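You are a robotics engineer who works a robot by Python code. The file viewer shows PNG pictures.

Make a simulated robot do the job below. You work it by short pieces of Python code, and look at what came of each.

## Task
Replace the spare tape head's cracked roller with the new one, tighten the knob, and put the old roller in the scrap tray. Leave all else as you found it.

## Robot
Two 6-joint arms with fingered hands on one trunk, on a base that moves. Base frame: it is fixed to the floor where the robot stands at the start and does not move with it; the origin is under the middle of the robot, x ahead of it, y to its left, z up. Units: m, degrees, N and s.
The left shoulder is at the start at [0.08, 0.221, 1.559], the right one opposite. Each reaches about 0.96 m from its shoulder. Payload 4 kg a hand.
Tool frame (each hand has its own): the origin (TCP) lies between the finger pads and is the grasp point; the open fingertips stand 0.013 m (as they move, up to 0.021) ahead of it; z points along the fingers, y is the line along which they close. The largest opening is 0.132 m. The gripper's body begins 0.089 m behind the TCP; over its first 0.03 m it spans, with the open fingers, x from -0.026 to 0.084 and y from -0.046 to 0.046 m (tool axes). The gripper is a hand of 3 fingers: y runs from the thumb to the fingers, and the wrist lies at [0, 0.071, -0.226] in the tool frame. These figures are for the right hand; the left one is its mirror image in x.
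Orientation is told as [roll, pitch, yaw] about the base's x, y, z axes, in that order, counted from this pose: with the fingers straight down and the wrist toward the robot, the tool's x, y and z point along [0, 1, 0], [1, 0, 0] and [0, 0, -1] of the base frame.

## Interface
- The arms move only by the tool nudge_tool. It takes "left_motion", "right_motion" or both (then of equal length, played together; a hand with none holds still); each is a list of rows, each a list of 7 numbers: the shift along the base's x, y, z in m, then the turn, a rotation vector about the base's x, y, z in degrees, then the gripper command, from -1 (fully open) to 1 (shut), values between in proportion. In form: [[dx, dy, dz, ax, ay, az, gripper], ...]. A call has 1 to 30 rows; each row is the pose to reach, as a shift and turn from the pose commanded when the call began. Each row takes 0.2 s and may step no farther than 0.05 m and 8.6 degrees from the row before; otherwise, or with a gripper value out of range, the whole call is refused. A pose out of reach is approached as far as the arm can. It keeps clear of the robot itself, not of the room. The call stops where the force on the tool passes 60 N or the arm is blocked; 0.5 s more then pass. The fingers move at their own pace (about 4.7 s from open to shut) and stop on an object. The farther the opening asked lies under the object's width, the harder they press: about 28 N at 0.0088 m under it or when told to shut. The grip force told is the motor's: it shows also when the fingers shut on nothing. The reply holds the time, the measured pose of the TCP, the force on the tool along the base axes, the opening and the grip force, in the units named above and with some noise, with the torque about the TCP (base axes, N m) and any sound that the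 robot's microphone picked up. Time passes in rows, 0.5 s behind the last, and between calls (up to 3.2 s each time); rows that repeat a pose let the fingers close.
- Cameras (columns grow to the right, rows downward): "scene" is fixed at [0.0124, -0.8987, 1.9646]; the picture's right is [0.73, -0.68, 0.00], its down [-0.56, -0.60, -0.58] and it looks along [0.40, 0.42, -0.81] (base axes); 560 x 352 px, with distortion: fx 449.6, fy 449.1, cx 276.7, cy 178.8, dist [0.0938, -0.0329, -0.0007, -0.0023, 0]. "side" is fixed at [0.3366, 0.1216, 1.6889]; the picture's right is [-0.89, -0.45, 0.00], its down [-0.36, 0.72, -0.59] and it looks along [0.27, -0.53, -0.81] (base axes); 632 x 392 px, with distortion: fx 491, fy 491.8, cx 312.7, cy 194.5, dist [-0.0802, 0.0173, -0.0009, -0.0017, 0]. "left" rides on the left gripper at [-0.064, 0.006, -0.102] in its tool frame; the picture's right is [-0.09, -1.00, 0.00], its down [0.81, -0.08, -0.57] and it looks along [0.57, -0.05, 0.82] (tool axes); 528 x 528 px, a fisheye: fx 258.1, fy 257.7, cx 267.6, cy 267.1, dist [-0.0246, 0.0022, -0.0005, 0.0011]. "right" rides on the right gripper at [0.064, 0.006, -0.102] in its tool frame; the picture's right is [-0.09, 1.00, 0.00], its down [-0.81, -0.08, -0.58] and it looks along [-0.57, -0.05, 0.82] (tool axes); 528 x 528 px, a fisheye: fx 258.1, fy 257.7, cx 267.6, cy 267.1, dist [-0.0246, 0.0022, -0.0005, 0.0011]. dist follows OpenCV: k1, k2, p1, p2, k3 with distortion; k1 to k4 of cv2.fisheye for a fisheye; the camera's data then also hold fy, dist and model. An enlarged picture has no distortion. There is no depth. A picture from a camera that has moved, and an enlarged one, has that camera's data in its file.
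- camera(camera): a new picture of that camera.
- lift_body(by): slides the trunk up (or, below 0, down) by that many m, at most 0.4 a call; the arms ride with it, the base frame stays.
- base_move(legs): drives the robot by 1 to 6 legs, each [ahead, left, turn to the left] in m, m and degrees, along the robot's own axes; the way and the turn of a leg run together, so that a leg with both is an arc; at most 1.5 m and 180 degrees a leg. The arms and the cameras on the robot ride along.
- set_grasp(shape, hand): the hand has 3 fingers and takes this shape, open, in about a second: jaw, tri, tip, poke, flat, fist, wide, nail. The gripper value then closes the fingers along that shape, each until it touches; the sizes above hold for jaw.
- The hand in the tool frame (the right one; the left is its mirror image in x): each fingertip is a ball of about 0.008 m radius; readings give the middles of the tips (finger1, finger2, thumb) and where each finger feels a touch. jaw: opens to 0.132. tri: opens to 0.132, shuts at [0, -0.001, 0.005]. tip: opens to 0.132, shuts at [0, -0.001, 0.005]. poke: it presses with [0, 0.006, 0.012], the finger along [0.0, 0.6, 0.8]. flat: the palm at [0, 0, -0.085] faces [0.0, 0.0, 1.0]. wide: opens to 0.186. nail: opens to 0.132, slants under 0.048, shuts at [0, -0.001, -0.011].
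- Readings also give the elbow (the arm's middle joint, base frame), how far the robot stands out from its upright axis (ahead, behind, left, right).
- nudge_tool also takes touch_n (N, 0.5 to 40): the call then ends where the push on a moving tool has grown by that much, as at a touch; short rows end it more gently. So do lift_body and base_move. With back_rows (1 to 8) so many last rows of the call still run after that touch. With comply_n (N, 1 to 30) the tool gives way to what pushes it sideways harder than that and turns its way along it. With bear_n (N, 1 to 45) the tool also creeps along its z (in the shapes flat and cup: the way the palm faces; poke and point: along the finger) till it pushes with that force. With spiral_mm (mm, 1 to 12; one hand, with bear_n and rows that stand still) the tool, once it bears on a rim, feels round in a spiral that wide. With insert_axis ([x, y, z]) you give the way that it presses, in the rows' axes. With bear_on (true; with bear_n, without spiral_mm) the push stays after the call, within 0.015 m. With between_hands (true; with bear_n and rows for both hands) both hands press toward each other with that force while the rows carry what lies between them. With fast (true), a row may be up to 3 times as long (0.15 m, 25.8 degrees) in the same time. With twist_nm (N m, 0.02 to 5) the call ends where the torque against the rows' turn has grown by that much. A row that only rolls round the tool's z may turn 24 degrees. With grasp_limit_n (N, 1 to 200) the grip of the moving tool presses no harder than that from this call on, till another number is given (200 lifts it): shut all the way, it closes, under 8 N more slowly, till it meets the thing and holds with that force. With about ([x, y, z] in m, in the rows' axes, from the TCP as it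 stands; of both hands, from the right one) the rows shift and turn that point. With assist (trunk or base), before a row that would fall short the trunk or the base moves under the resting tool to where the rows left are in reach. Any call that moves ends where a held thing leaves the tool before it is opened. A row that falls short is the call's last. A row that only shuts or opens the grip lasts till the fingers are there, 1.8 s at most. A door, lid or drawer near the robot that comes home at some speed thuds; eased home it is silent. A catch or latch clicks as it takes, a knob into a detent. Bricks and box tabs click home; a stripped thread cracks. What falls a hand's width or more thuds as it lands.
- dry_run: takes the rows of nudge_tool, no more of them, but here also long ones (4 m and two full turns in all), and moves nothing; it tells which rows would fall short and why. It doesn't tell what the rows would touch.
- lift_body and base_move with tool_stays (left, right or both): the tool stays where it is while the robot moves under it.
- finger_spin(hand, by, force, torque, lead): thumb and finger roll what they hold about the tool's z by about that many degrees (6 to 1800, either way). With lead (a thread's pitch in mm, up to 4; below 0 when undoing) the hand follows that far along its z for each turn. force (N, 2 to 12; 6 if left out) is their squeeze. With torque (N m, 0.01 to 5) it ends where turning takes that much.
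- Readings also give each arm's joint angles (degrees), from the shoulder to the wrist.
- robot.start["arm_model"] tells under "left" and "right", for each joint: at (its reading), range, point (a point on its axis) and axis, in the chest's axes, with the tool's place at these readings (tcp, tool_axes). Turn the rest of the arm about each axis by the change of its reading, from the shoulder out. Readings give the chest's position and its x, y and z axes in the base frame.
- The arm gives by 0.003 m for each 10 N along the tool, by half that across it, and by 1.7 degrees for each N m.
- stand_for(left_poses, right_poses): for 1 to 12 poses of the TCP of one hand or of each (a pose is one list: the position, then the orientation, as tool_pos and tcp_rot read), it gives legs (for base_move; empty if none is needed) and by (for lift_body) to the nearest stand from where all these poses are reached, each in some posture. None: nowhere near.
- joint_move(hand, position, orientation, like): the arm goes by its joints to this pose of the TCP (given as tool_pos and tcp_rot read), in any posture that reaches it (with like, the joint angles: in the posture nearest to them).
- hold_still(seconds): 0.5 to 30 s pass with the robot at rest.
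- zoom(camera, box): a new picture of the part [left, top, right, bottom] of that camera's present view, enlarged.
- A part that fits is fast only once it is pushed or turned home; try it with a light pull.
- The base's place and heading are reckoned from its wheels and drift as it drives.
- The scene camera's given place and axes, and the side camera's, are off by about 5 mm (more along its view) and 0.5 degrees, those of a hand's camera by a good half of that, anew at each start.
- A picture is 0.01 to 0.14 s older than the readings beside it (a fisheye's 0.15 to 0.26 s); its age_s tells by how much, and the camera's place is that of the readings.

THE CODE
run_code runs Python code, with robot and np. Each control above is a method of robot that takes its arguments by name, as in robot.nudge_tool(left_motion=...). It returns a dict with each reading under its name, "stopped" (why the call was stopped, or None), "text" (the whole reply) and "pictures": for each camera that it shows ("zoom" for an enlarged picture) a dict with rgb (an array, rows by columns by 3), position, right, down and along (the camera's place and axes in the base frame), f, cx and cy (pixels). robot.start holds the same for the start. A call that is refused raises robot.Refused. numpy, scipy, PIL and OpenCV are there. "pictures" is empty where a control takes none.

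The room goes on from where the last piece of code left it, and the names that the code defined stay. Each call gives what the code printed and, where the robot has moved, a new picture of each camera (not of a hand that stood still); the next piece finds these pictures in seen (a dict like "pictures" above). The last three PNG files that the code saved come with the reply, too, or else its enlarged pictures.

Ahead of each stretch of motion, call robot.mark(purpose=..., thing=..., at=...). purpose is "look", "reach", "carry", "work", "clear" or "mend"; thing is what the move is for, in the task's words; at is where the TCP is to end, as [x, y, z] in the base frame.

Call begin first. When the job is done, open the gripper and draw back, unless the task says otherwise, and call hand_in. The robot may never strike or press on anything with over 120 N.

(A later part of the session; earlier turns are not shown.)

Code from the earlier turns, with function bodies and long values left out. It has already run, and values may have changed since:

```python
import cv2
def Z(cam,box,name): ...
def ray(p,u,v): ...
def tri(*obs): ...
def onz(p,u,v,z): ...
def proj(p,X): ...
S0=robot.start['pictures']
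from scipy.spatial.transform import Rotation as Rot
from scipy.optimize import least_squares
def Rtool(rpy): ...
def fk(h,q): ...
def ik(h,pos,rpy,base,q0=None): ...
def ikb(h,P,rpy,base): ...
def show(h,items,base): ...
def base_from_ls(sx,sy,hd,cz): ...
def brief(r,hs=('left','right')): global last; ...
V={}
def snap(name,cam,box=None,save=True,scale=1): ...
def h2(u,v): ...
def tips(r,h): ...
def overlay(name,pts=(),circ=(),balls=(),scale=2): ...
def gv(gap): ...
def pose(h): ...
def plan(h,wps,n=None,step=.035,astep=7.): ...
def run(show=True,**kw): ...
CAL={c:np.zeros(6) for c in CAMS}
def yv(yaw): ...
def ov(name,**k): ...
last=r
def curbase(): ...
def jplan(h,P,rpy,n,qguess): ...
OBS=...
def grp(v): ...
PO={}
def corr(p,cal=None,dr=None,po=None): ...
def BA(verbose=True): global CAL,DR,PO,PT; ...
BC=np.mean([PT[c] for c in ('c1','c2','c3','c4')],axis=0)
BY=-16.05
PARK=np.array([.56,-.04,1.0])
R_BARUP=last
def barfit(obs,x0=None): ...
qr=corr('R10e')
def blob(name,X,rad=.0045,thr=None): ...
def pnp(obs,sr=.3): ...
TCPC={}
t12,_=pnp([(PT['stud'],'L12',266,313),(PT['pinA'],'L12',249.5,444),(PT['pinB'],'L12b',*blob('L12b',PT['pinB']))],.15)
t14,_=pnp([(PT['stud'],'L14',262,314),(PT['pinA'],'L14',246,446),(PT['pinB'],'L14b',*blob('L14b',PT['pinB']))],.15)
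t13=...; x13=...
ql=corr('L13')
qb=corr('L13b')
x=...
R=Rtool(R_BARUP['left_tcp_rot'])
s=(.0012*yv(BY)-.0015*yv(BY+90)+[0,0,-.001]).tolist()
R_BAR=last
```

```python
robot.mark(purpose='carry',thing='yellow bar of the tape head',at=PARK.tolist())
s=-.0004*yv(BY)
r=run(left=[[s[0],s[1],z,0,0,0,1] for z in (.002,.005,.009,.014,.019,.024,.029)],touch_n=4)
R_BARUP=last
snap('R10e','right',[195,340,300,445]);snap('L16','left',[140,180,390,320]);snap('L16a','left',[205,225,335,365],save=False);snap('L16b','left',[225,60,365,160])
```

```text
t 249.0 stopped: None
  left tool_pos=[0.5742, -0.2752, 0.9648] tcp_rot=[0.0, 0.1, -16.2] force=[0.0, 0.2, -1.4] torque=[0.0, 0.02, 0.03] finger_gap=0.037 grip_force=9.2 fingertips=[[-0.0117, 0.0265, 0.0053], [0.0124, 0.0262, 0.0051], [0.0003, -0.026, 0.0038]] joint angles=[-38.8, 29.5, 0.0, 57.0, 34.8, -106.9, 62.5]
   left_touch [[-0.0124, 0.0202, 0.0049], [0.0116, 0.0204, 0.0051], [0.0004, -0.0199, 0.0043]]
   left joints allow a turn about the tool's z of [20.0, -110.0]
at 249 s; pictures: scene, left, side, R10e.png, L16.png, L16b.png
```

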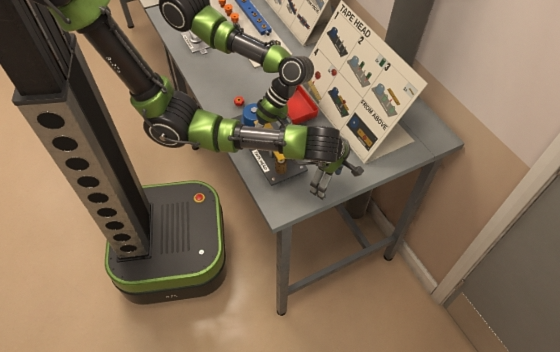

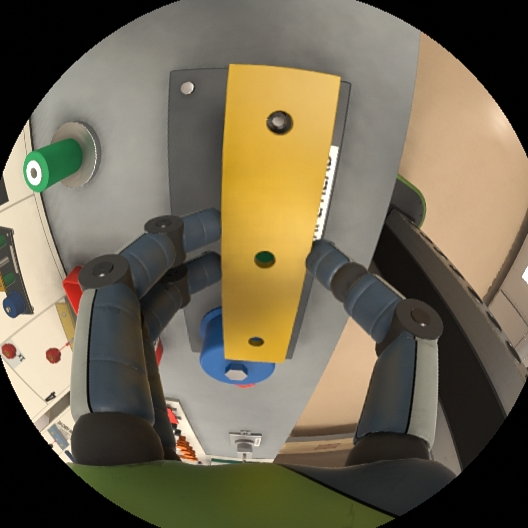

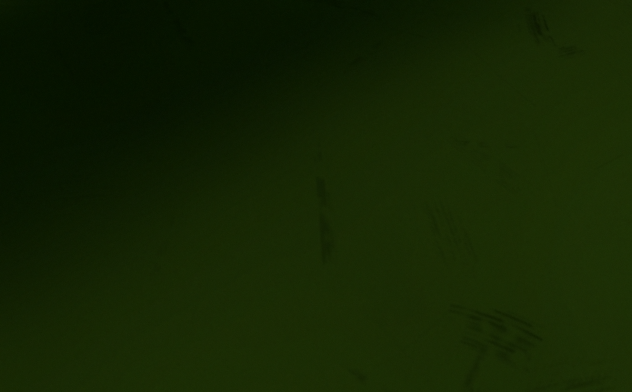

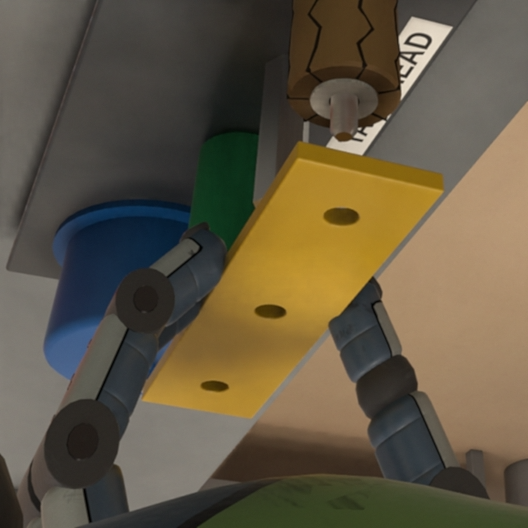

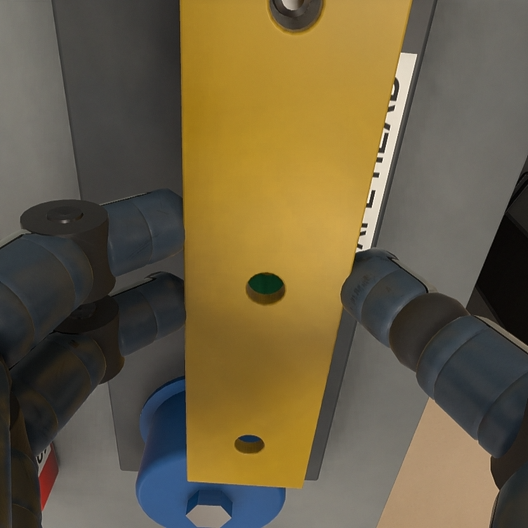

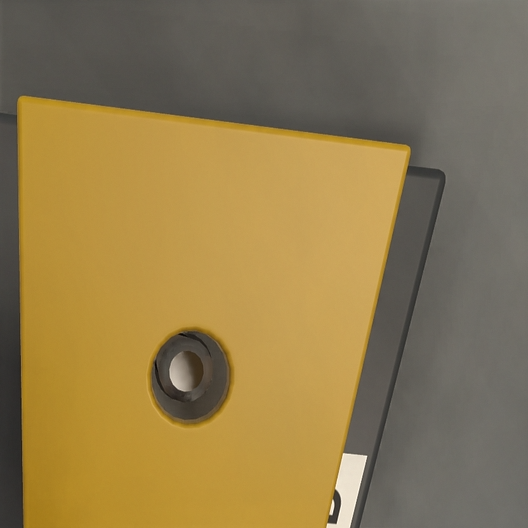

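```python
PARK=np.array([.57,0.0,.99])
robot.mark(purpose='reach',thing='cracked roller',at=[.5573,-.33,.92])
rl=plan('left',[([.573,-.25,.985],[0,0,-11],1),(PARK,[0,0,21],1)],n=16)
rr=plan('right',[([.561,-.40,.978],None,None),([.5573,-.33,.972],[0,0,-170],gv(.058))],n=16)
d=robot.dry_run(left_motion=rl,right_motion=rr)['text'];print(d)
if d.startswith('every'):
    r=run(left=rl,right=rr);R_R11=last
    snap('R11','right',save=False);snap('R11a','right',[205,170,325,290]);snap('R11b','right',[170,250,290,370]);snap('R11c','right',[140,180,400,320])
```

```text
every row is in reach
left fingertips at the last pose, as now bent (base frame): [[0.597, -0.001, 0.985], [0.589, 0.022, 0.985], [0.544, -0.008, 0.986]]
right fingertips at the last pose, as now bent (base frame): [[0.515, -0.35, 0.967], [0.511, -0.326, 0.967], [0.602, -0.322, 0.968]]
t 253.0 stopped: None
  left tool_pos=[0.5682, 0.0016, 0.9913] tcp_rot=[0.1, 0.0, 21.0] force=[0.8, -0.5, -0.9] torque=[0.01, -0.03, 0.0] finger_gap=0.037 grip_force=9.1 fingertips=[[-0.0117, 0.0265, 0.0053], [0.0124, 0.0262, 0.0051], [0.0003, -0.026, 0.0038]] joint angles=[-21.1, -18.6, 0.0, 119.2, 40.7, -106.0, 87.6]
  right tool_pos=[0.5573, -0.33, 0.9732] tcp_rot=[0.0, -0.3, -169.9] force=[-0.4, 0.2, -0.3] torque=[0.0, -0.02, 0.0] finger_gap=0.0584 grip_force=0.2 fingertips=[[0.0113, 0.0369, 0.0048], [-0.012, 0.0372, 0.0051], [0.0, -0.0373, 0.0036]] joint angles=[6.1, -6.1, 0.0, 105.3, 31.5, -74.5, 126.2]
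   left_touch [[-0.0118, 0.0192, 0.0051], [0.0121, 0.02, 0.005], [-0.0003, -0.02, 0.0042]]
   left joints allow a turn about the tool's z of [10.0, -80.0]
   right joints allow a turn about the tool's z of [30.0, -60.0]
at 253 s; pictures: scene, right, left, side, R11a.png, R11b.png, R11c.png
```

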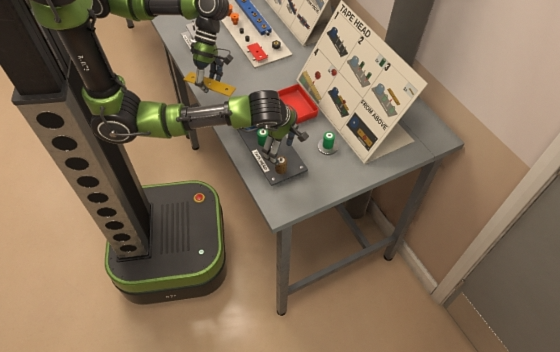

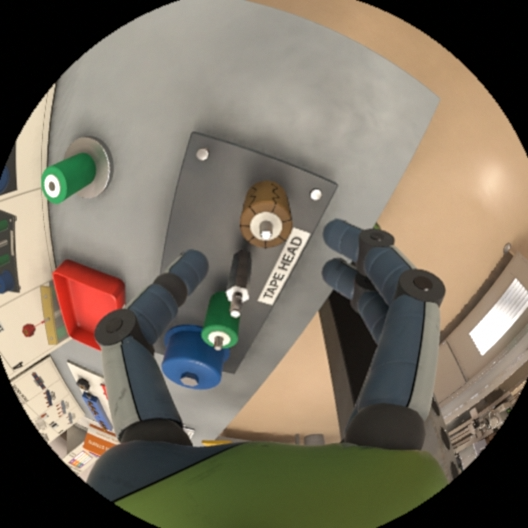

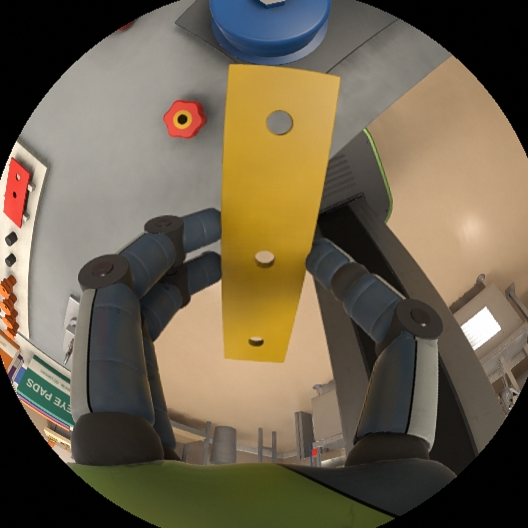

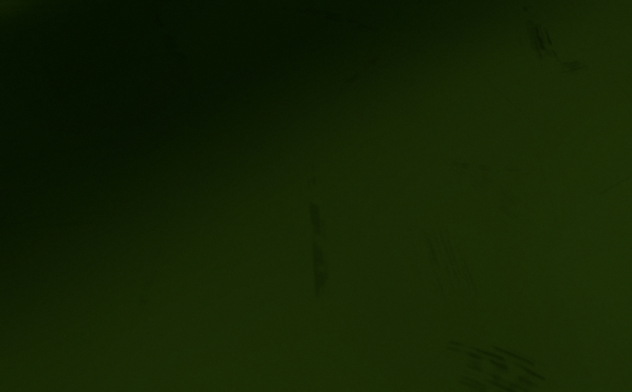

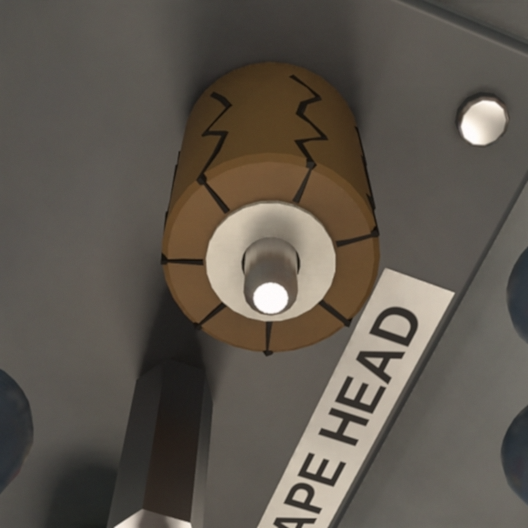

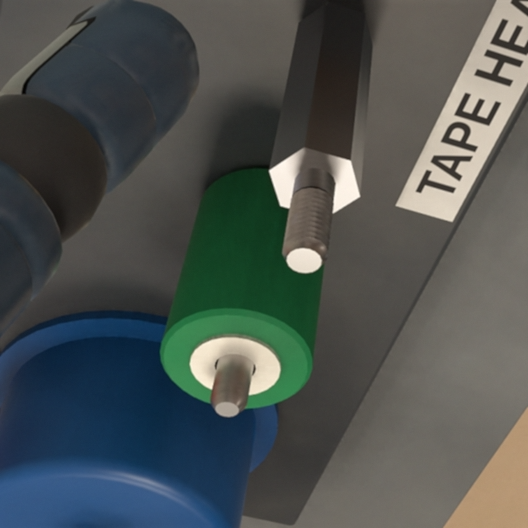

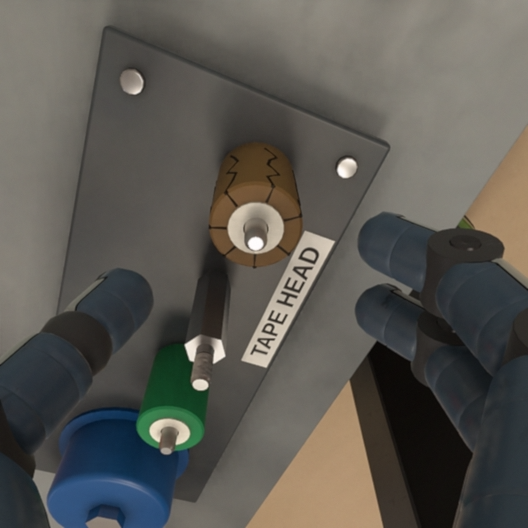

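```python
snap('R11d','right',[35,150,95,215])
OBS+=[('pinB','R11a',270,298),('s2','R11a',483,122),('stud','R11b',304,260.5),('pinA','R11b',227,409.5),('s1','R11c',131,82),('new','R11',52.3,186.6)]
BA()
ov('R11c',balls=[(t+PO['R11'][:3],.008) for t in tips(last,'right')],scale=2)
q=corr('R11a')
def onaxis(q,u,v,X):
    o,d=ray(q,u,v);t=(X[:2]-o[:2])@d[:2]/(d[:2]@d[:2]);return o+t*d
top=onaxis(q,271,261,PT['pinB']);print('hub top',top,'roller dia',np.linalg.norm(onz(q,164,255,top[2]-.002)-onz(q,378,255,top[2]-.002)),'hub dia',np.linalg.norm(onz(q,206,261,top[2])-onz(q,336,261,top[2])))
print('new by R11',onz(corr('R11'),52.3,186.6,PT['new'][2]),onz(corr('R11',po={}),52.3,186.6,PT['new'][2]))
q=corr('R11');print('tray',[onz(q,u,v,.893) for u,v in ((56,263),(124,284),(71,337))])
```

```text
cost 62.68627208754951 drift [-0.0004  0.0007 -0.0069]
left [ 0.2964 -0.5536  2.1938] [0.0696 0.0656 0.1279] [0.6681 1.1843 1.654 ]
right [ 2.4008 -2.8382 -6.1394] [ 0.0892 -0.1876 -0.1454] [0.9594 1.363  1.6927]
{'L1': array([-0.8,  0.7, -0.3]), 'L10': array([ 0.9, -0.1, -0.8]), 'L2': array([-0.5, -0.4,  0.3]), 'L3': array([ 0.7,  0.2, -0.6]), 'L4': array([-0.1,  0.1,  0.8]), 'R10': array([-0.3, -0.1, -0.1]), 'R11': array([-0. , -0.5,  0.2])}
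c1 [ 0.5704 -0.3562  0.938 ] [0.6 0.6 2.1]
c2 [ 0.5325 -0.3453  0.938 ] [0.7 0.6 2. ]
c3 [ 0.5774 -0.1895  0.9385] [0.7 0.9 2.1]
c4 [ 0.6153 -0.2002  0.938 ] [0.7 0.8 2.1]
knob [ 0.5741 -0.2727  0.9587] [0.6 0.7 2. ]
new [ 0.7347 -0.3564  0.9212] [0.9 0.7 2.3]
pinA [ 0.5905 -0.2151  0.9421] [0.7 0.8 2.1]
pinB [ 0.5572 -0.3299  0.9422] [0.6 0.6 2. ]
s1 [ 0.6093 -0.3654  0.885 ] [0.6 0.6 2.1]
s2 [ 0.5186 -0.3394  0.8851] [0.7 0.7 2.2]
stud [ 0.5739 -0.2729  0.9537] [0.6 0.8 2.1]
[('c1', 'z8', 2.1), ('c3', 'z8', 1.9), ('c4', 'z8', 2.0)]
hub top [ 0.5572 -0.3299  0.9306] roller dia 0.03323281458415455 hub dia 0.01998968619708072
new by R11 [ 0.7344 -0.3563  0.9212] [ 0.7339 -0.3559  0.9212]
tray [array([ 0.7964, -0.2567,  0.893 ]), array([ 0.6991, -0.2377,  0.893 ]), array([ 0.8452, -0.1131,  0.893 ])]
at 253 s; pictures: R11d.png, R11c_o.png
```

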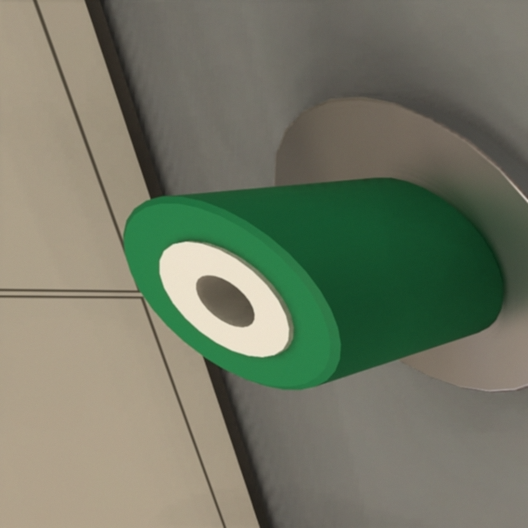

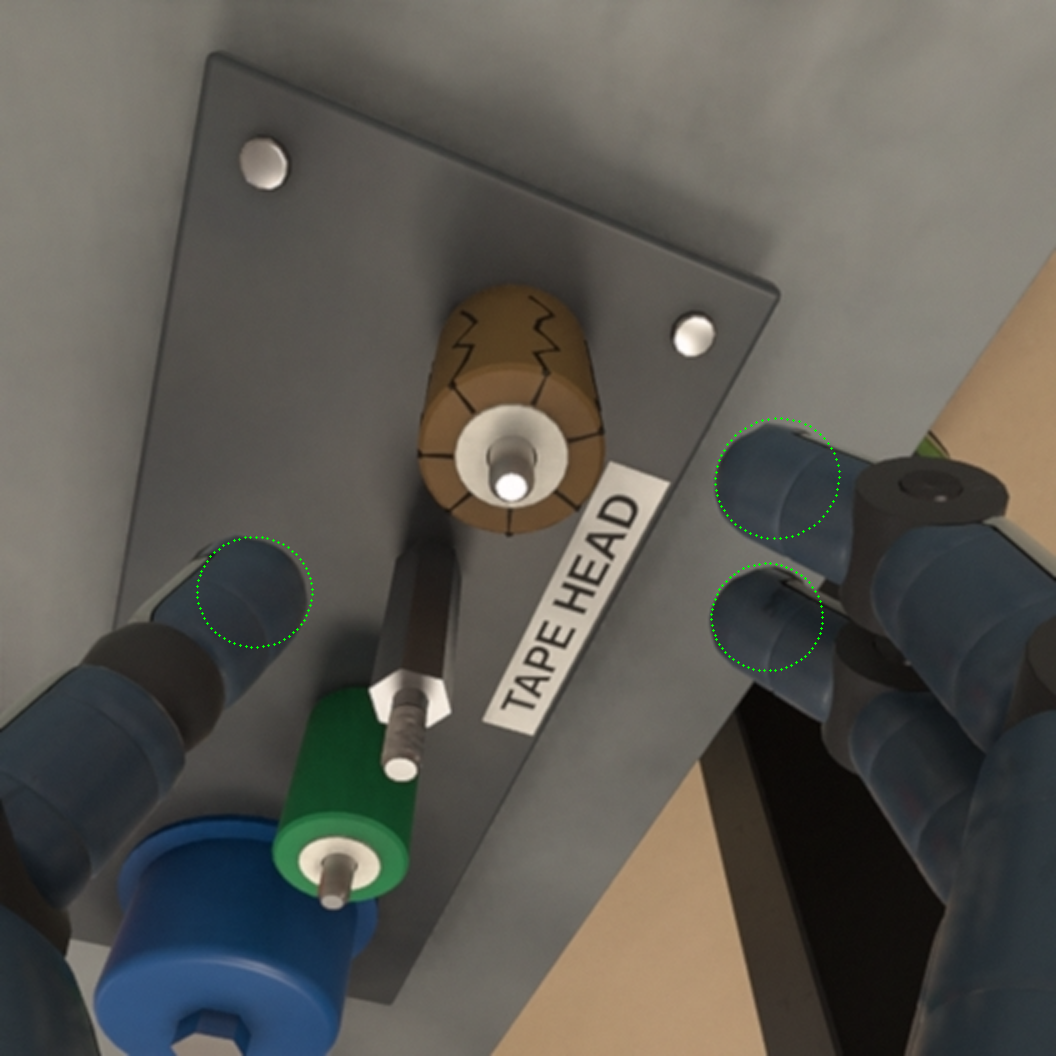

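```python
RY=-170
TO=np.r_[PT['pinB'][:2],.9156]-.001*yv(RY)
r=run(right=plan('right',[(TO,[0,0,RY],gv(.048))],n=5))
if r['stopped'] is None:
    r=run(right=[[0,0,0,0,0,0,1]]*2,grasp_limit_n=12)
R_OLD=last
snap('R12','right',save=False);snap('R12a','right',[190,190,350,350]);snap('R12b','right',[165,110,365,230]);snap('R12c','right',[170,290,290,410])
```

```text
t 254.4 stopped: None
  right tool_pos=[0.5577, -0.3304, 0.914] tcp_rot=[0.0, 0.4, -169.8] force=[-0.9, 1.5, 1.0] torque=[-0.01, 0.0, -0.01] finger_gap=0.0473 grip_force=0.0 fingertips=[[0.0118, 0.0317, 0.0057], [-0.0124, 0.032, 0.005], [-0.0006, -0.0326, 0.0042]] joint angles=[6.4, -6.0, 0.0, 95.4, 34.0, -66.1, 120.1]
   left_touch [[-0.0124, 0.0206, 0.0049], [0.012, 0.0201, 0.0054], [-0.0007, -0.0198, 0.0045]]
   right joints allow a turn about the tool's z of [30.0, -80.0]
t 256.6 stopped: None
  right tool_pos=[0.558, -0.3302, 0.9139] tcp_rot=[0.0, 0.4, -169.8] force=[1.0, 1.0, 0.2] torque=[-0.01, 0.01, 0.01] finger_gap=0.0265 grip_force=11.9 fingertips=[[0.0119, 0.0208, 0.0054], [-0.0122, 0.0199, 0.0051], [-0.0003, -0.021, 0.0041]] joint angles=[6.3, -6.0, 0.0, 95.4, 34.0, -66.1, 120.1]
   left_mean force [0.0, -0.15, -0.76]
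   left_touch [[-0.0117, 0.0191, 0.0053], [0.0121, 0.0203, 0.0052], [0.0002, -0.0201, 0.0034]]
   right_mean force [0.35, 0.16, 0.02]
   right_touch [[0.0066, 0.0161, 0.0044], [-0.0095, 0.0144, 0.0047], [0.0007, -0.0153, 0.004]]
   right joints allow a turn about the tool's z of [30.0, -80.0]
at 257 s; pictures: scene, right, side, R12a.png, R12b.png, R12c.png
```

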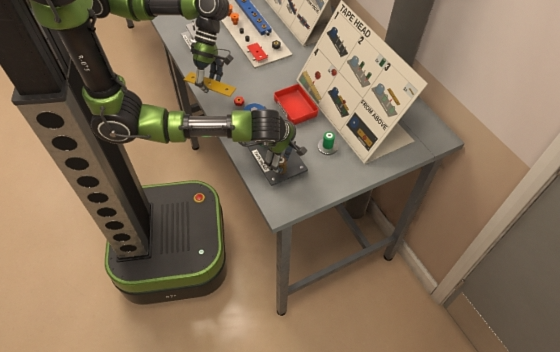

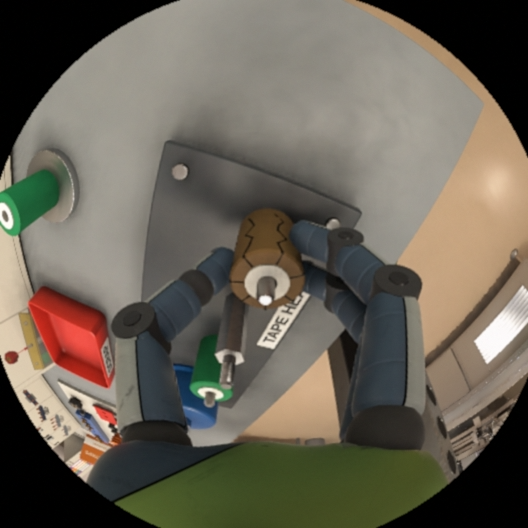

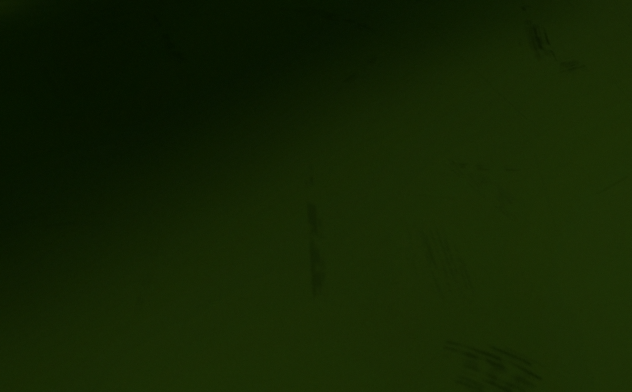

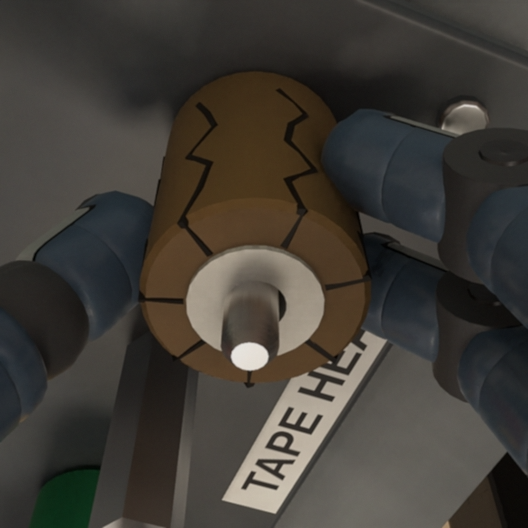

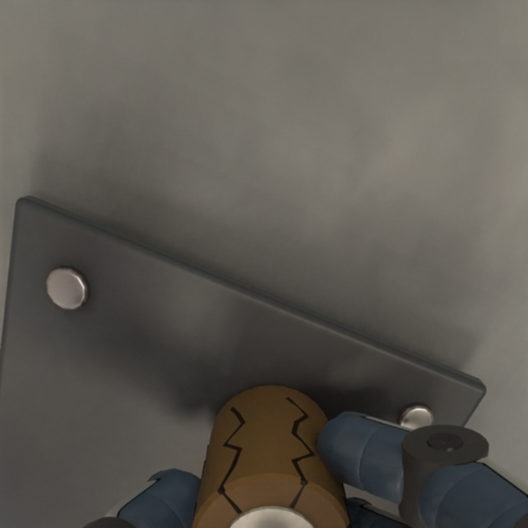

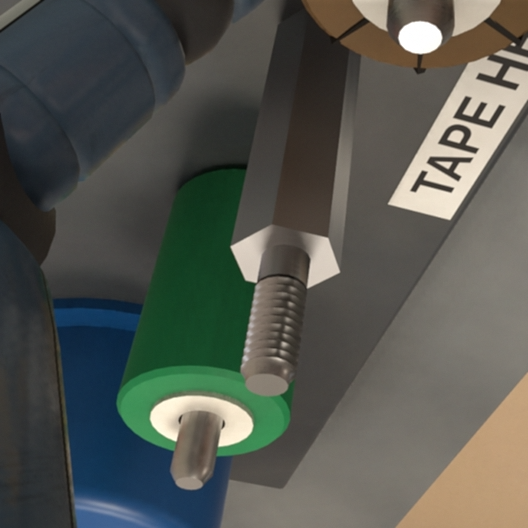

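```python
OBS+=[('pinB','R12a',249.5,356.5),('s1','R12b',66.5,288),('stud','R12c',266.5,384.5),('pinA','R12c',189,482.5)]
TRAY=np.array([.777,-.172,.90])
robot.mark(purpose='carry',thing='old roller',at=TRAY.tolist())
s=-.0003*yv(RY)
r=run(right=[[s[0],s[1],z,0,0,0,1] for z in np.r_[.003,np.arange(.008,.0701,.005)]],touch_n=6)
R_OLDUP=last
snap('R13','right',save=False);snap('R13a','right',[190,190,350,350]);snap('R13b','right',[185,130,345,250]);snap('R13c','right',[40,245,150,355])
```

```text
t 259.9 stopped: None
  right tool_pos=[0.5582, -0.3296, 0.9828] tcp_rot=[0.0, 0.4, -169.8] force=[0.9, 0.0, -0.2] torque=[-0.02, 0.0, -0.01] finger_gap=0.0264 grip_force=12.1 fingertips=[[0.0119, 0.0208, 0.0054], [-0.0122, 0.0199, 0.0051], [-0.0003, -0.021, 0.0041]] joint angles=[6.1, -6.3, 0.0, 107.0, 31.8, -75.5, 126.8]
   left_touch [[-0.0118, 0.0186, 0.0046], [0.0112, 0.0191, 0.0056], [-0.0001, -0.0214, 0.0042]]
   right_touch [[0.0063, 0.016, 0.0053], [-0.0089, 0.0155, 0.0049], [0.0011, -0.0153, 0.0037]]
   right joints allow a turn about the tool's z of [30.0, -60.0]
at 260 s; pictures: scene, right, side, R13a.png, R13b.png, R13c.png
```

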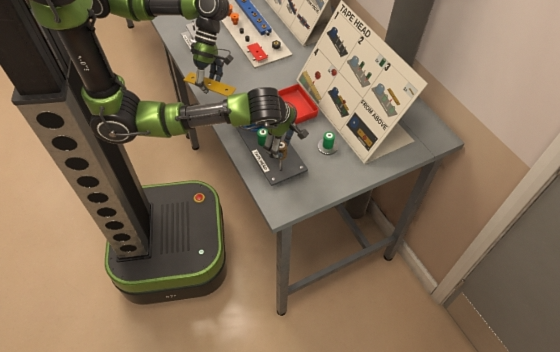

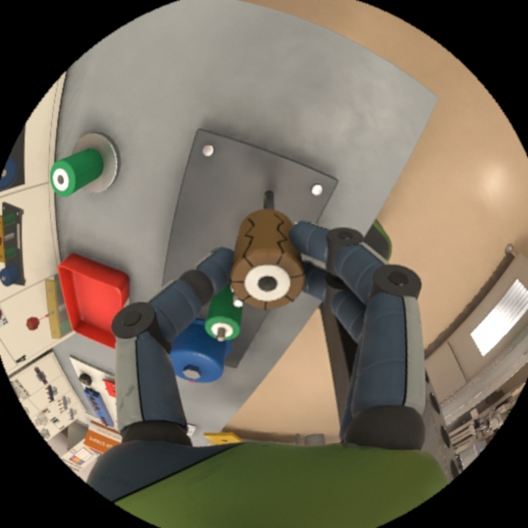

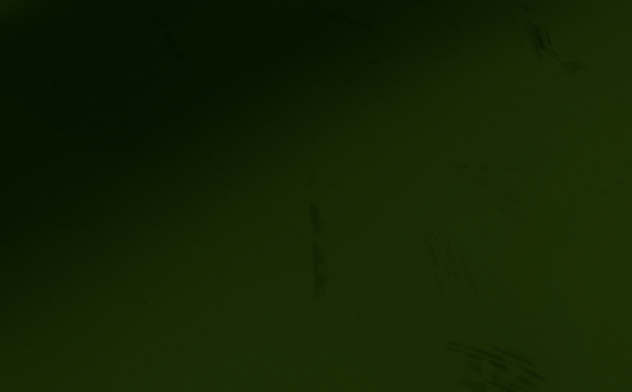

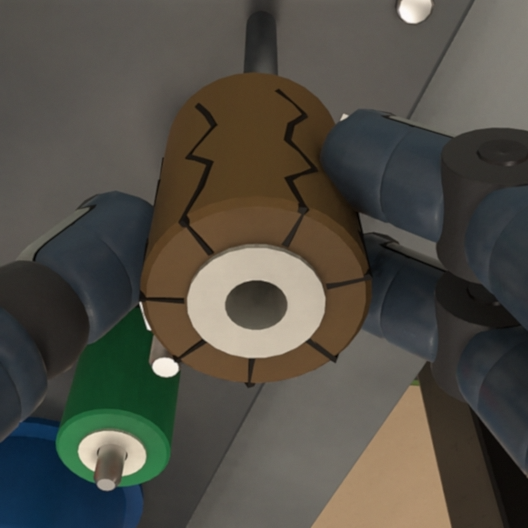

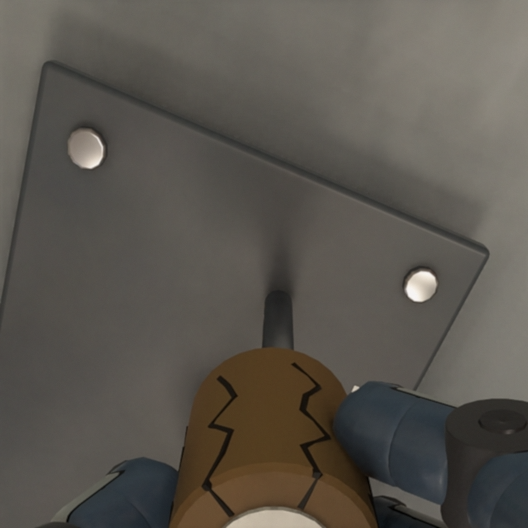

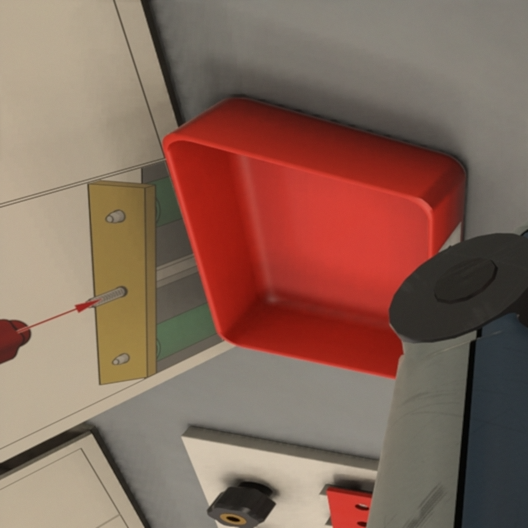

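```python
OBS+=[('stud','R13a',165.5,366.5),('pinA','R13a',106.5,484.5),('s1','R13b',86,148.5),('s2','R13b',421,285)]
TRAY=np.array([.774,-.180,.90])
rr=plan('right',[([.60,-.32,.99],[0,0,-166],1),([TRAY[0]-.004,TRAY[1]-.004,.96],[0,0,-141],1),([TRAY[0],TRAY[1],.913],[0,0,-140],1)],step=.03)
d=robot.dry_run(right_motion=rr)['text'];print(d)
if d.startswith('every'):
    r=run(right=rr)
    if r['stopped'] is None:
        r=run(right=[[0,0,-.0025*i,0,0,0,1] for i in range(1,11)],touch_n=2)
snap('S14','scene',[260,70,350,160])
```

```text
every row is in reach
right fingertips at the last pose, as now bent (base frame): [[0.765, -0.203, 0.908], [0.751, -0.183, 0.907], [0.79, -0.166, 0.908]]
t 263.6 stopped: None
  right tool_pos=[0.7732, -0.1795, 0.9123] tcp_rot=[0.3, -0.1, -140.4] force=[-0.1, -1.7, -1.4] torque=[0.01, 0.0, 0.0] finger_gap=0.0264 grip_force=11.8 fingertips=[[0.0128, 0.0198, 0.0052], [-0.0122, 0.0199, 0.0051], [-0.0003, -0.021, 0.0041]] joint angles=[-23.0, 19.4, 0.0, 63.7, 35.3, -60.9, 116.1]
   left_touch [[-0.012, 0.0192, 0.0046], [0.0119, 0.0199, 0.0052], [0.0, -0.0197, 0.0041]]
   right_touch [[0.0069, 0.0159, 0.005], [-0.0092, 0.0154, 0.0047], [0.0017, -0.015, 0.0039]]
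   right joints allow a turn about the tool's z of [40.0, -70.0]
t 265.5 stopped: stopped in row 7 (right hand): the force on the tool changed by as much as was asked; the commanded pose now lies on the row's line, as far along as the tool got
  right tool_pos=[0.7743, -0.1801, 0.8997] tcp_rot=[0.3, -0.1, -140.4] force=[-0.8, 0.3, 0.0] torque=[-0.01, 0.0, 0.01] finger_gap=0.0261 grip_force=11.6 fingertips=[[0.0128, 0.0198, 0.0052], [-0.0122, 0.0199, 0.0051], [-0.0001, -0.0219, 0.0037]] joint angles=[-22.9, 20.1, 0.0, 60.5, 36.1, -58.9, 114.4]
   left_touch [[-0.0115, 0.0193, 0.0046], [0.0127, 0.0198, 0.0053], [0.0002, -0.0199, 0.0035]]
   right_touch [[0.008, 0.0163, 0.0048], [-0.0091, 0.0154, 0.0045], [0.0006, -0.0163, 0.0045]]
   right joints allow a turn about the tool's z of [40.0, -60.0]
   stopped in row 7 (right hand) the force on the tool changed by as much as was asked; the commanded pose now lies on the row's line, as far along as the tool got
at 266 s; pictures: scene, right, side, S14.png
```

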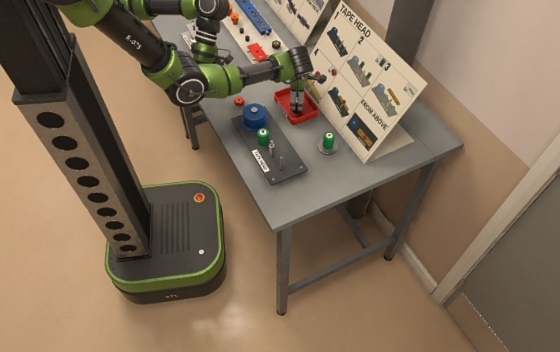

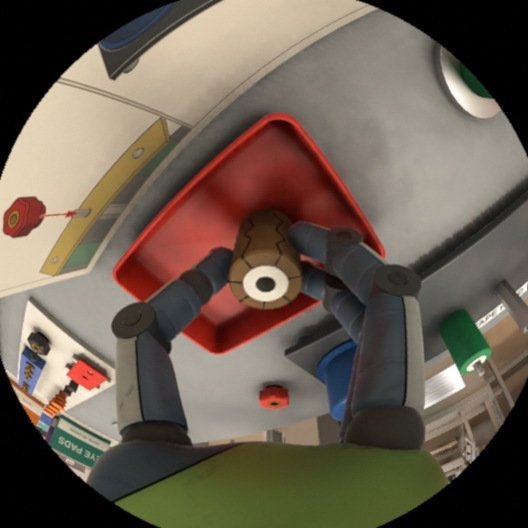

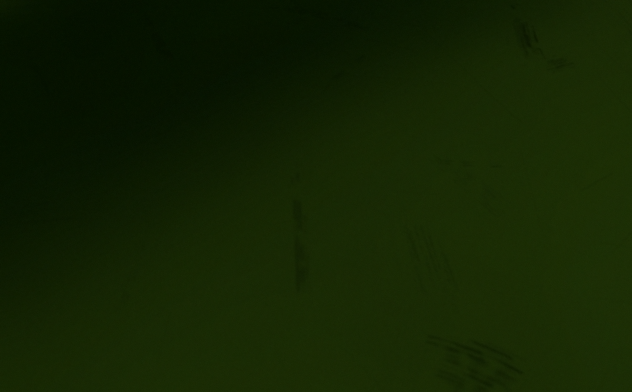

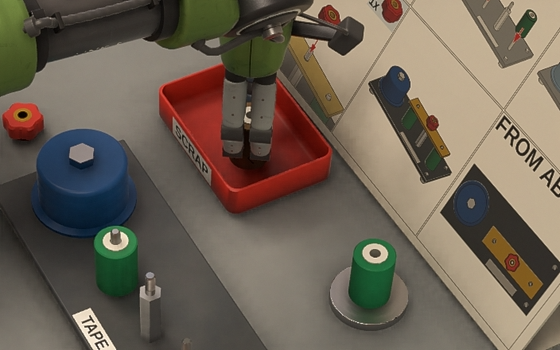

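```python
BA(False);print(PT['new'],PT['pinB'],CAL['right'])
p,e=pose('right')
robot.mark(purpose='clear',thing='old roller',at=p.tolist())
r=run(right=[[0,0,0,0,0,0,gv(.046)]])
TN=np.r_[PT['new'][:2],PT['new'][2]-.0155]-.0005*yv(RY)
robot.mark(purpose='reach',thing='new roller',at=TN.tolist())
p,e=pose('right')
rr=plan('right',[(p+[0,0,.035],None,None),(p+[-.008,-.035,.06],[0,0,-145],gv(.052)),([TN[0],TN[1],.952],[0,0,RY],gv(.054))],step=.03)
d=robot.dry_run(right_motion=rr)['text'];print(d)
if d.startswith('every'):
    r=run(right=rr)
    snap('R14a','right',[205,170,325,290],save=False);ov('R14a',pts=[PT['new']],scale=1)
snap('S15','scene',[260,70,350,160])
```

```text
[ 0.7347 -0.3564  0.9208] [ 0.5572 -0.3298  0.9418] [ 0.002  -0.0031 -0.0065  0.0023 -0.003  -0.0039]
t 266.7 stopped: None
  right tool_pos=[0.7741, -0.1796, 0.8998] tcp_rot=[0.3, -0.1, -140.4] force=[-0.3, -0.2, 1.0] torque=[-0.01, -0.01, -0.04] finger_gap=0.045 grip_force=0.0 fingertips=[[0.0121, 0.0306, 0.0049], [-0.0124, 0.0312, 0.0053], [0.0001, -0.0324, 0.0042]] joint angles=[-23.0, 20.1, 0.0, 60.5, 36.1, -58.9, 114.4]
   left_mean force [-0.03, -0.26, -0.72]
   left_touch [[-0.0124, 0.0196, 0.0053], [0.0117, 0.0203, 0.005], [-0.0001, -0.0201, 0.0042]]
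   right_mean force [-0.16, 0.08, 0.07]
   right joints allow a turn about the tool's z of [40.0, -60.0]
every row is in reach
right fingertips at the last pose, as now bent (base frame): [[0.707, -0.374, 0.947], [0.702, -0.35, 0.947], [0.767, -0.351, 0.948]]
t 269.9 stopped: None
  right tool_pos=[0.7352, -0.3554, 0.9508] tcp_rot=[-0.3, -0.1, -169.8] force=[1.3, -0.4, 0.4] torque=[-0.02, 0.01, 0.04] finger_gap=0.0527 grip_force=0.0 fingertips=[[0.0123, 0.0345, 0.0054], [-0.0113, 0.0347, 0.0054], [0.0, -0.0356, 0.0038]] joint angles=[-5.1, 19.1, 0.0, 70.8, 28.9, -61.0, 131.6]
   left_touch [[-0.0121, 0.0196, 0.0053], [0.012, 0.0192, 0.0056], [0.0005, -0.0201, 0.0039]]
   right joints allow a turn about the tool's z of [30.0, -100.0]
at 270 s; pictures: scene, right, side, R14a_o.png, S15.png
```

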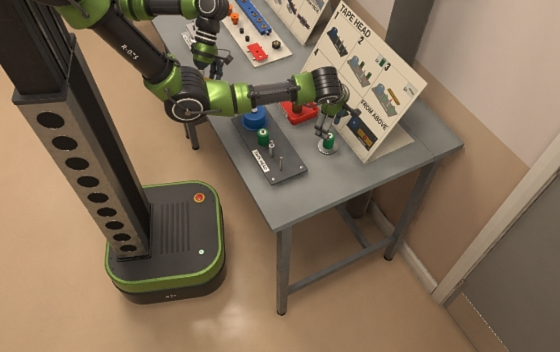

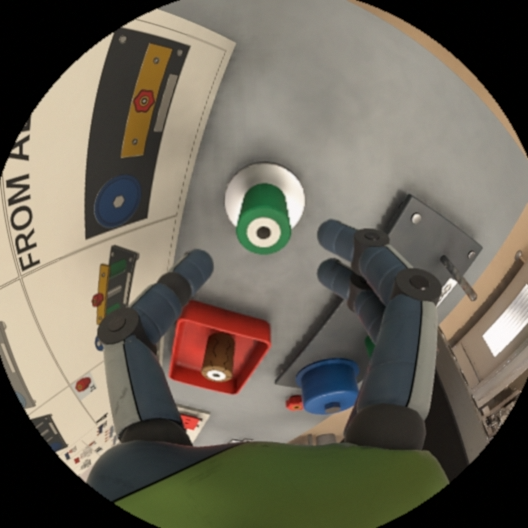

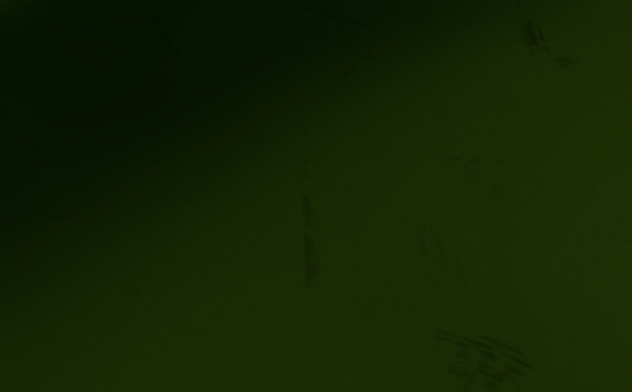

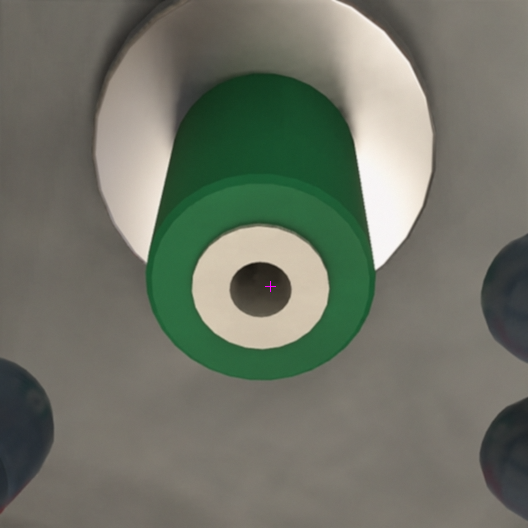

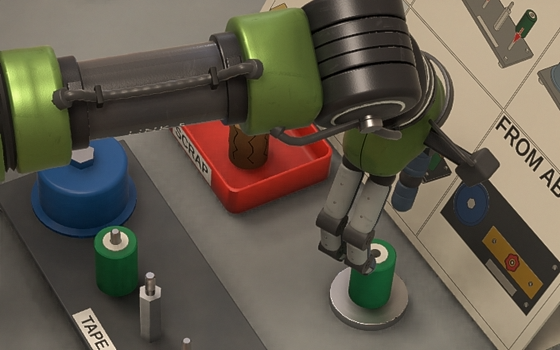

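```python
def hub(name,guess,dia=.02):
    """centre of the roller's pale hub top relative to the camera (world axes), by its outline"""
    im=V[name]['rgb'].astype(float);q=corr(name,po={})
    ref=np.median(im[int(guess[1])-3:int(guess[1])+4,int(guess[0])+42:int(guess[0])+50].reshape(-1,3),axis=0)
    m=(im[...,2]>.68*ref[2])&(im[...,0]>.6*ref[0])
    n,lab=cv2.connectedComponents(m.astype(np.uint8));m=(lab==lab[int(guess[1]),int(guess[0])+46]).astype(np.uint8)
    cs,_=cv2.findContours(m,cv2.RETR_LIST,cv2.CHAIN_APPROX_NONE);cs=sorted(cs,key=cv2.contourArea)[::-1];out=[]
    for c in cs[:2]:
        P=np.array([onz(q,u,v,q['position'][2]-.1) for u,v in c[:,0]])-q['position']
        s=least_squares(lambda x:np.linalg.norm(P[:,:2]-x[:2],axis=1)-x[2],[*P[:,:2].mean(0),.01],loss='soft_l1',f_scale=.0002);out.append(s.x)
    k=dia/2/out[0][2]
    return np.r_[out[-1][:2],-.1]*k,out[-1][2]*2*k
hO,b1=hub('R13a',(256,304));hN,b2=hub('R14a',(260,289));print(hO,b1,hN,b2)
Rg=np.array([V['R13a'][k] for k in ('right','down','along')]);Rn=np.array([V['R14a'][k] for k in ('right','down','along')])
p,e=pose('right');sh=hN-Rn.T@Rg@hO;print(sh,p+sh,TN)
assert np.linalg.norm(p+sh-TN)<.005
r=run(right=plan('right',[(p+sh,[0,0,RY],gv(.046))],n=4))
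if r['stopped'] is None:
    r=run(right=[[0,0,0,0,0,0,1]]*2,grasp_limit_n=14)
R_NEW=last
snap('R15a','right',[190,190,350,350])
```

```text
[-0.0053  0.0712 -0.0889] 0.009228185181289721 [-0.0038  0.0727 -0.1386] 0.009213614563960032
[ 0.0024  0.0011 -0.0499] [ 0.7376 -0.3543  0.9009] [ 0.7352 -0.3563  0.9053]
Traceback (most recent call last):
  File "code46", line 16, in <module>
    assert np.linalg.norm(p+sh-TN)<.005
           ^^^^^^^^^^^^^^^^^^^^^^^^^^^^
AssertionError
at 270 s; pictures: none, as the robot has not moved
```

```python
dN=corr('R14a')['position'][2]-PT['new'][2];dO=corr('R12a')['position'][2]-.9302
print(dN,dO,.02*dN/-hN[2],.02*dO/-hO[2])
HD=.0195
hO,b1=hub('R13a',(256,304),HD);hN,b2=hub('R14a',(260,289),HD)
sh=hN-Rn.T@Rg@hO;print(sh,p+sh,TN)
tgt=p+sh;tgt[2]=.904;tgt[:2]=.7*tgt[:2]+.3*TN[:2]
r=run(right=plan('right',[(tgt,[0,0,RY],gv(.046))],n=4))
if r['stopped'] is None:
    r=run(right=[[0,0,0,0,0,0,1]]*2,grasp_limit_n=14)
R_NEW=last
snap('R15a','right',[190,190,350,350])
```

```text
0.13556492884744864 0.08967359052786505 0.019567193148781237 0.020163015354218106
[ 0.0023  0.0011 -0.0487] [ 0.7375 -0.3543  0.9021] [ 0.7352 -0.3563  0.9053]
t 271.2 stopped: None
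  right tool_pos=[0.7354, -0.3552, 0.9049] tcp_rot=[0.0, 0.1, -169.6] force=[-0.6, -0.4, 0.4] torque=[0.02, -0.01, 0.01] finger_gap=0.0456 grip_force=0.1 fingertips=[[0.0113, 0.0309, 0.0042], [-0.0119, 0.0311, 0.0046], [0.0004, -0.0318, 0.0038]] joint angles=[-5.3, 20.6, 0.0, 60.6, 31.7, -53.0, 126.3]
   left_touch [[-0.0117, 0.0201, 0.0052], [0.0125, 0.0202, 0.0044], [0.0002, -0.0202, 0.0049]]
   right joints allow a turn about the tool's z of [30.0, -70.0]
t 272.8 stopped: None
  right tool_pos=[0.7354, -0.3554, 0.9048] tcp_rot=[0.0, 0.1, -169.6] force=[0.4, 0.8, 0.0] torque=[0.01, -0.02, -0.05] finger_gap=0.0254 grip_force=9.9 fingertips=[[0.0117, 0.0218, 0.0052], [-0.0119, 0.0202, 0.0052], [-0.0002, -0.0201, 0.0042]] joint angles=[-5.3, 20.6, 0.0, 60.6, 31.7, -53.0, 126.3]
   left_mean force [-0.24, -0.01, -0.6]
   left_touch [[-0.0116, 0.0194, 0.0047], [0.0123, 0.0203, 0.0054], [-0.0003, -0.0207, 0.0045]]
   right_mean force [0.02, -0.06, 0.24]
   right_touch [[0.0085, 0.0162, 0.0051], [-0.0078, 0.0154, 0.0046], [-0.0004, -0.0141, 0.0043]]
   right joints allow a turn about the tool's z of [30.0, -70.0]
at 273 s; pictures: scene, right, side, R15a.png
```

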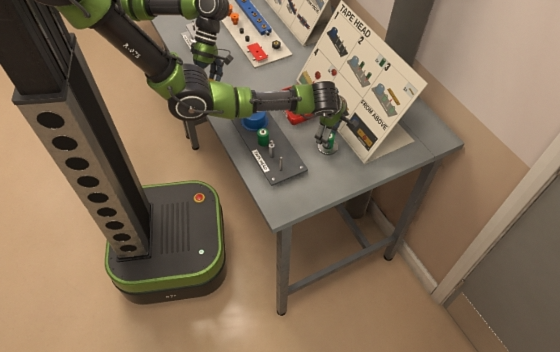

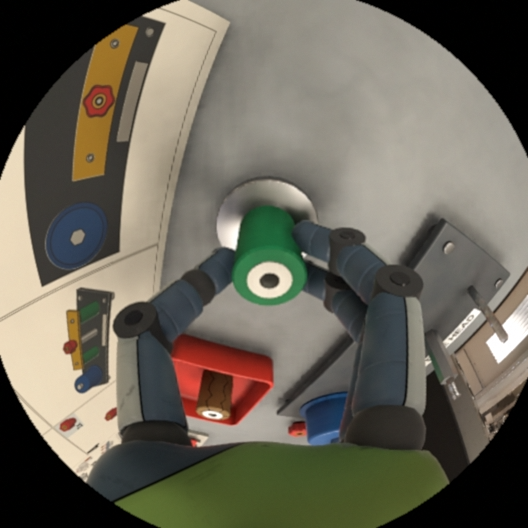

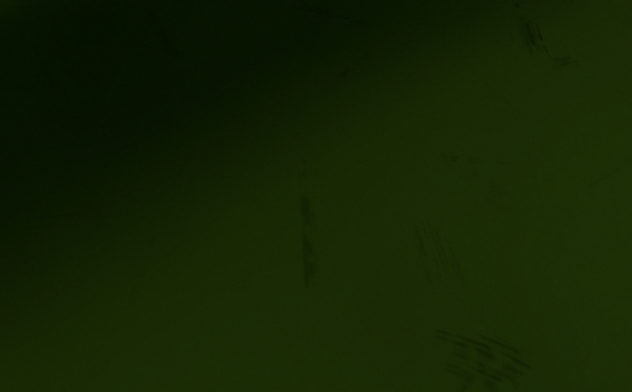

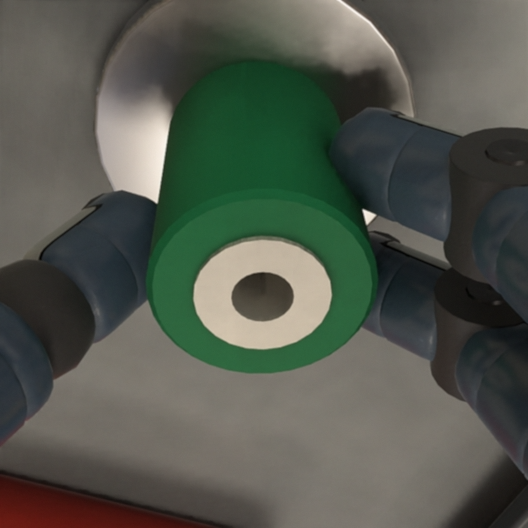

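```python
robot.mark(purpose='carry',thing='new roller',at=[.558,-.33,.915])
r=run(right=[[0,0,z,0,0,0,1] for z in np.r_[.002,np.arange(.006,.0511,.005)]],touch_n=5)
snap('R16a','right',[190,190,350,350]);snap('S16','scene',[290,105,360,175])
```

```text
t 275.5 stopped: None
  right tool_pos=[0.7378, -0.3552, 0.9566] tcp_rot=[0.0, 0.1, -169.6] force=[-0.7, 0.4, -0.4] torque=[0.01, 0.0, 0.03] finger_gap=0.0254 grip_force=10.1 fingertips=[[0.0117, 0.0218, 0.0052], [-0.0119, 0.0202, 0.0052], [-0.0002, -0.0201, 0.0042]] joint angles=[-5.2, 18.9, 0.0, 71.8, 28.7, -61.3, 132.0]
   left_touch [[-0.0113, 0.0198, 0.0049], [0.0124, 0.0199, 0.0046], [-0.0003, -0.02, 0.0041]]
   right_touch [[0.0087, 0.017, 0.0049], [-0.0081, 0.0148, 0.0045], [-0.0003, -0.0135, 0.0041]]
   right joints allow a turn about the tool's z of [30.0, -110.0]
at 275 s; pictures: scene, right, side, R16a.png, S16.png
```

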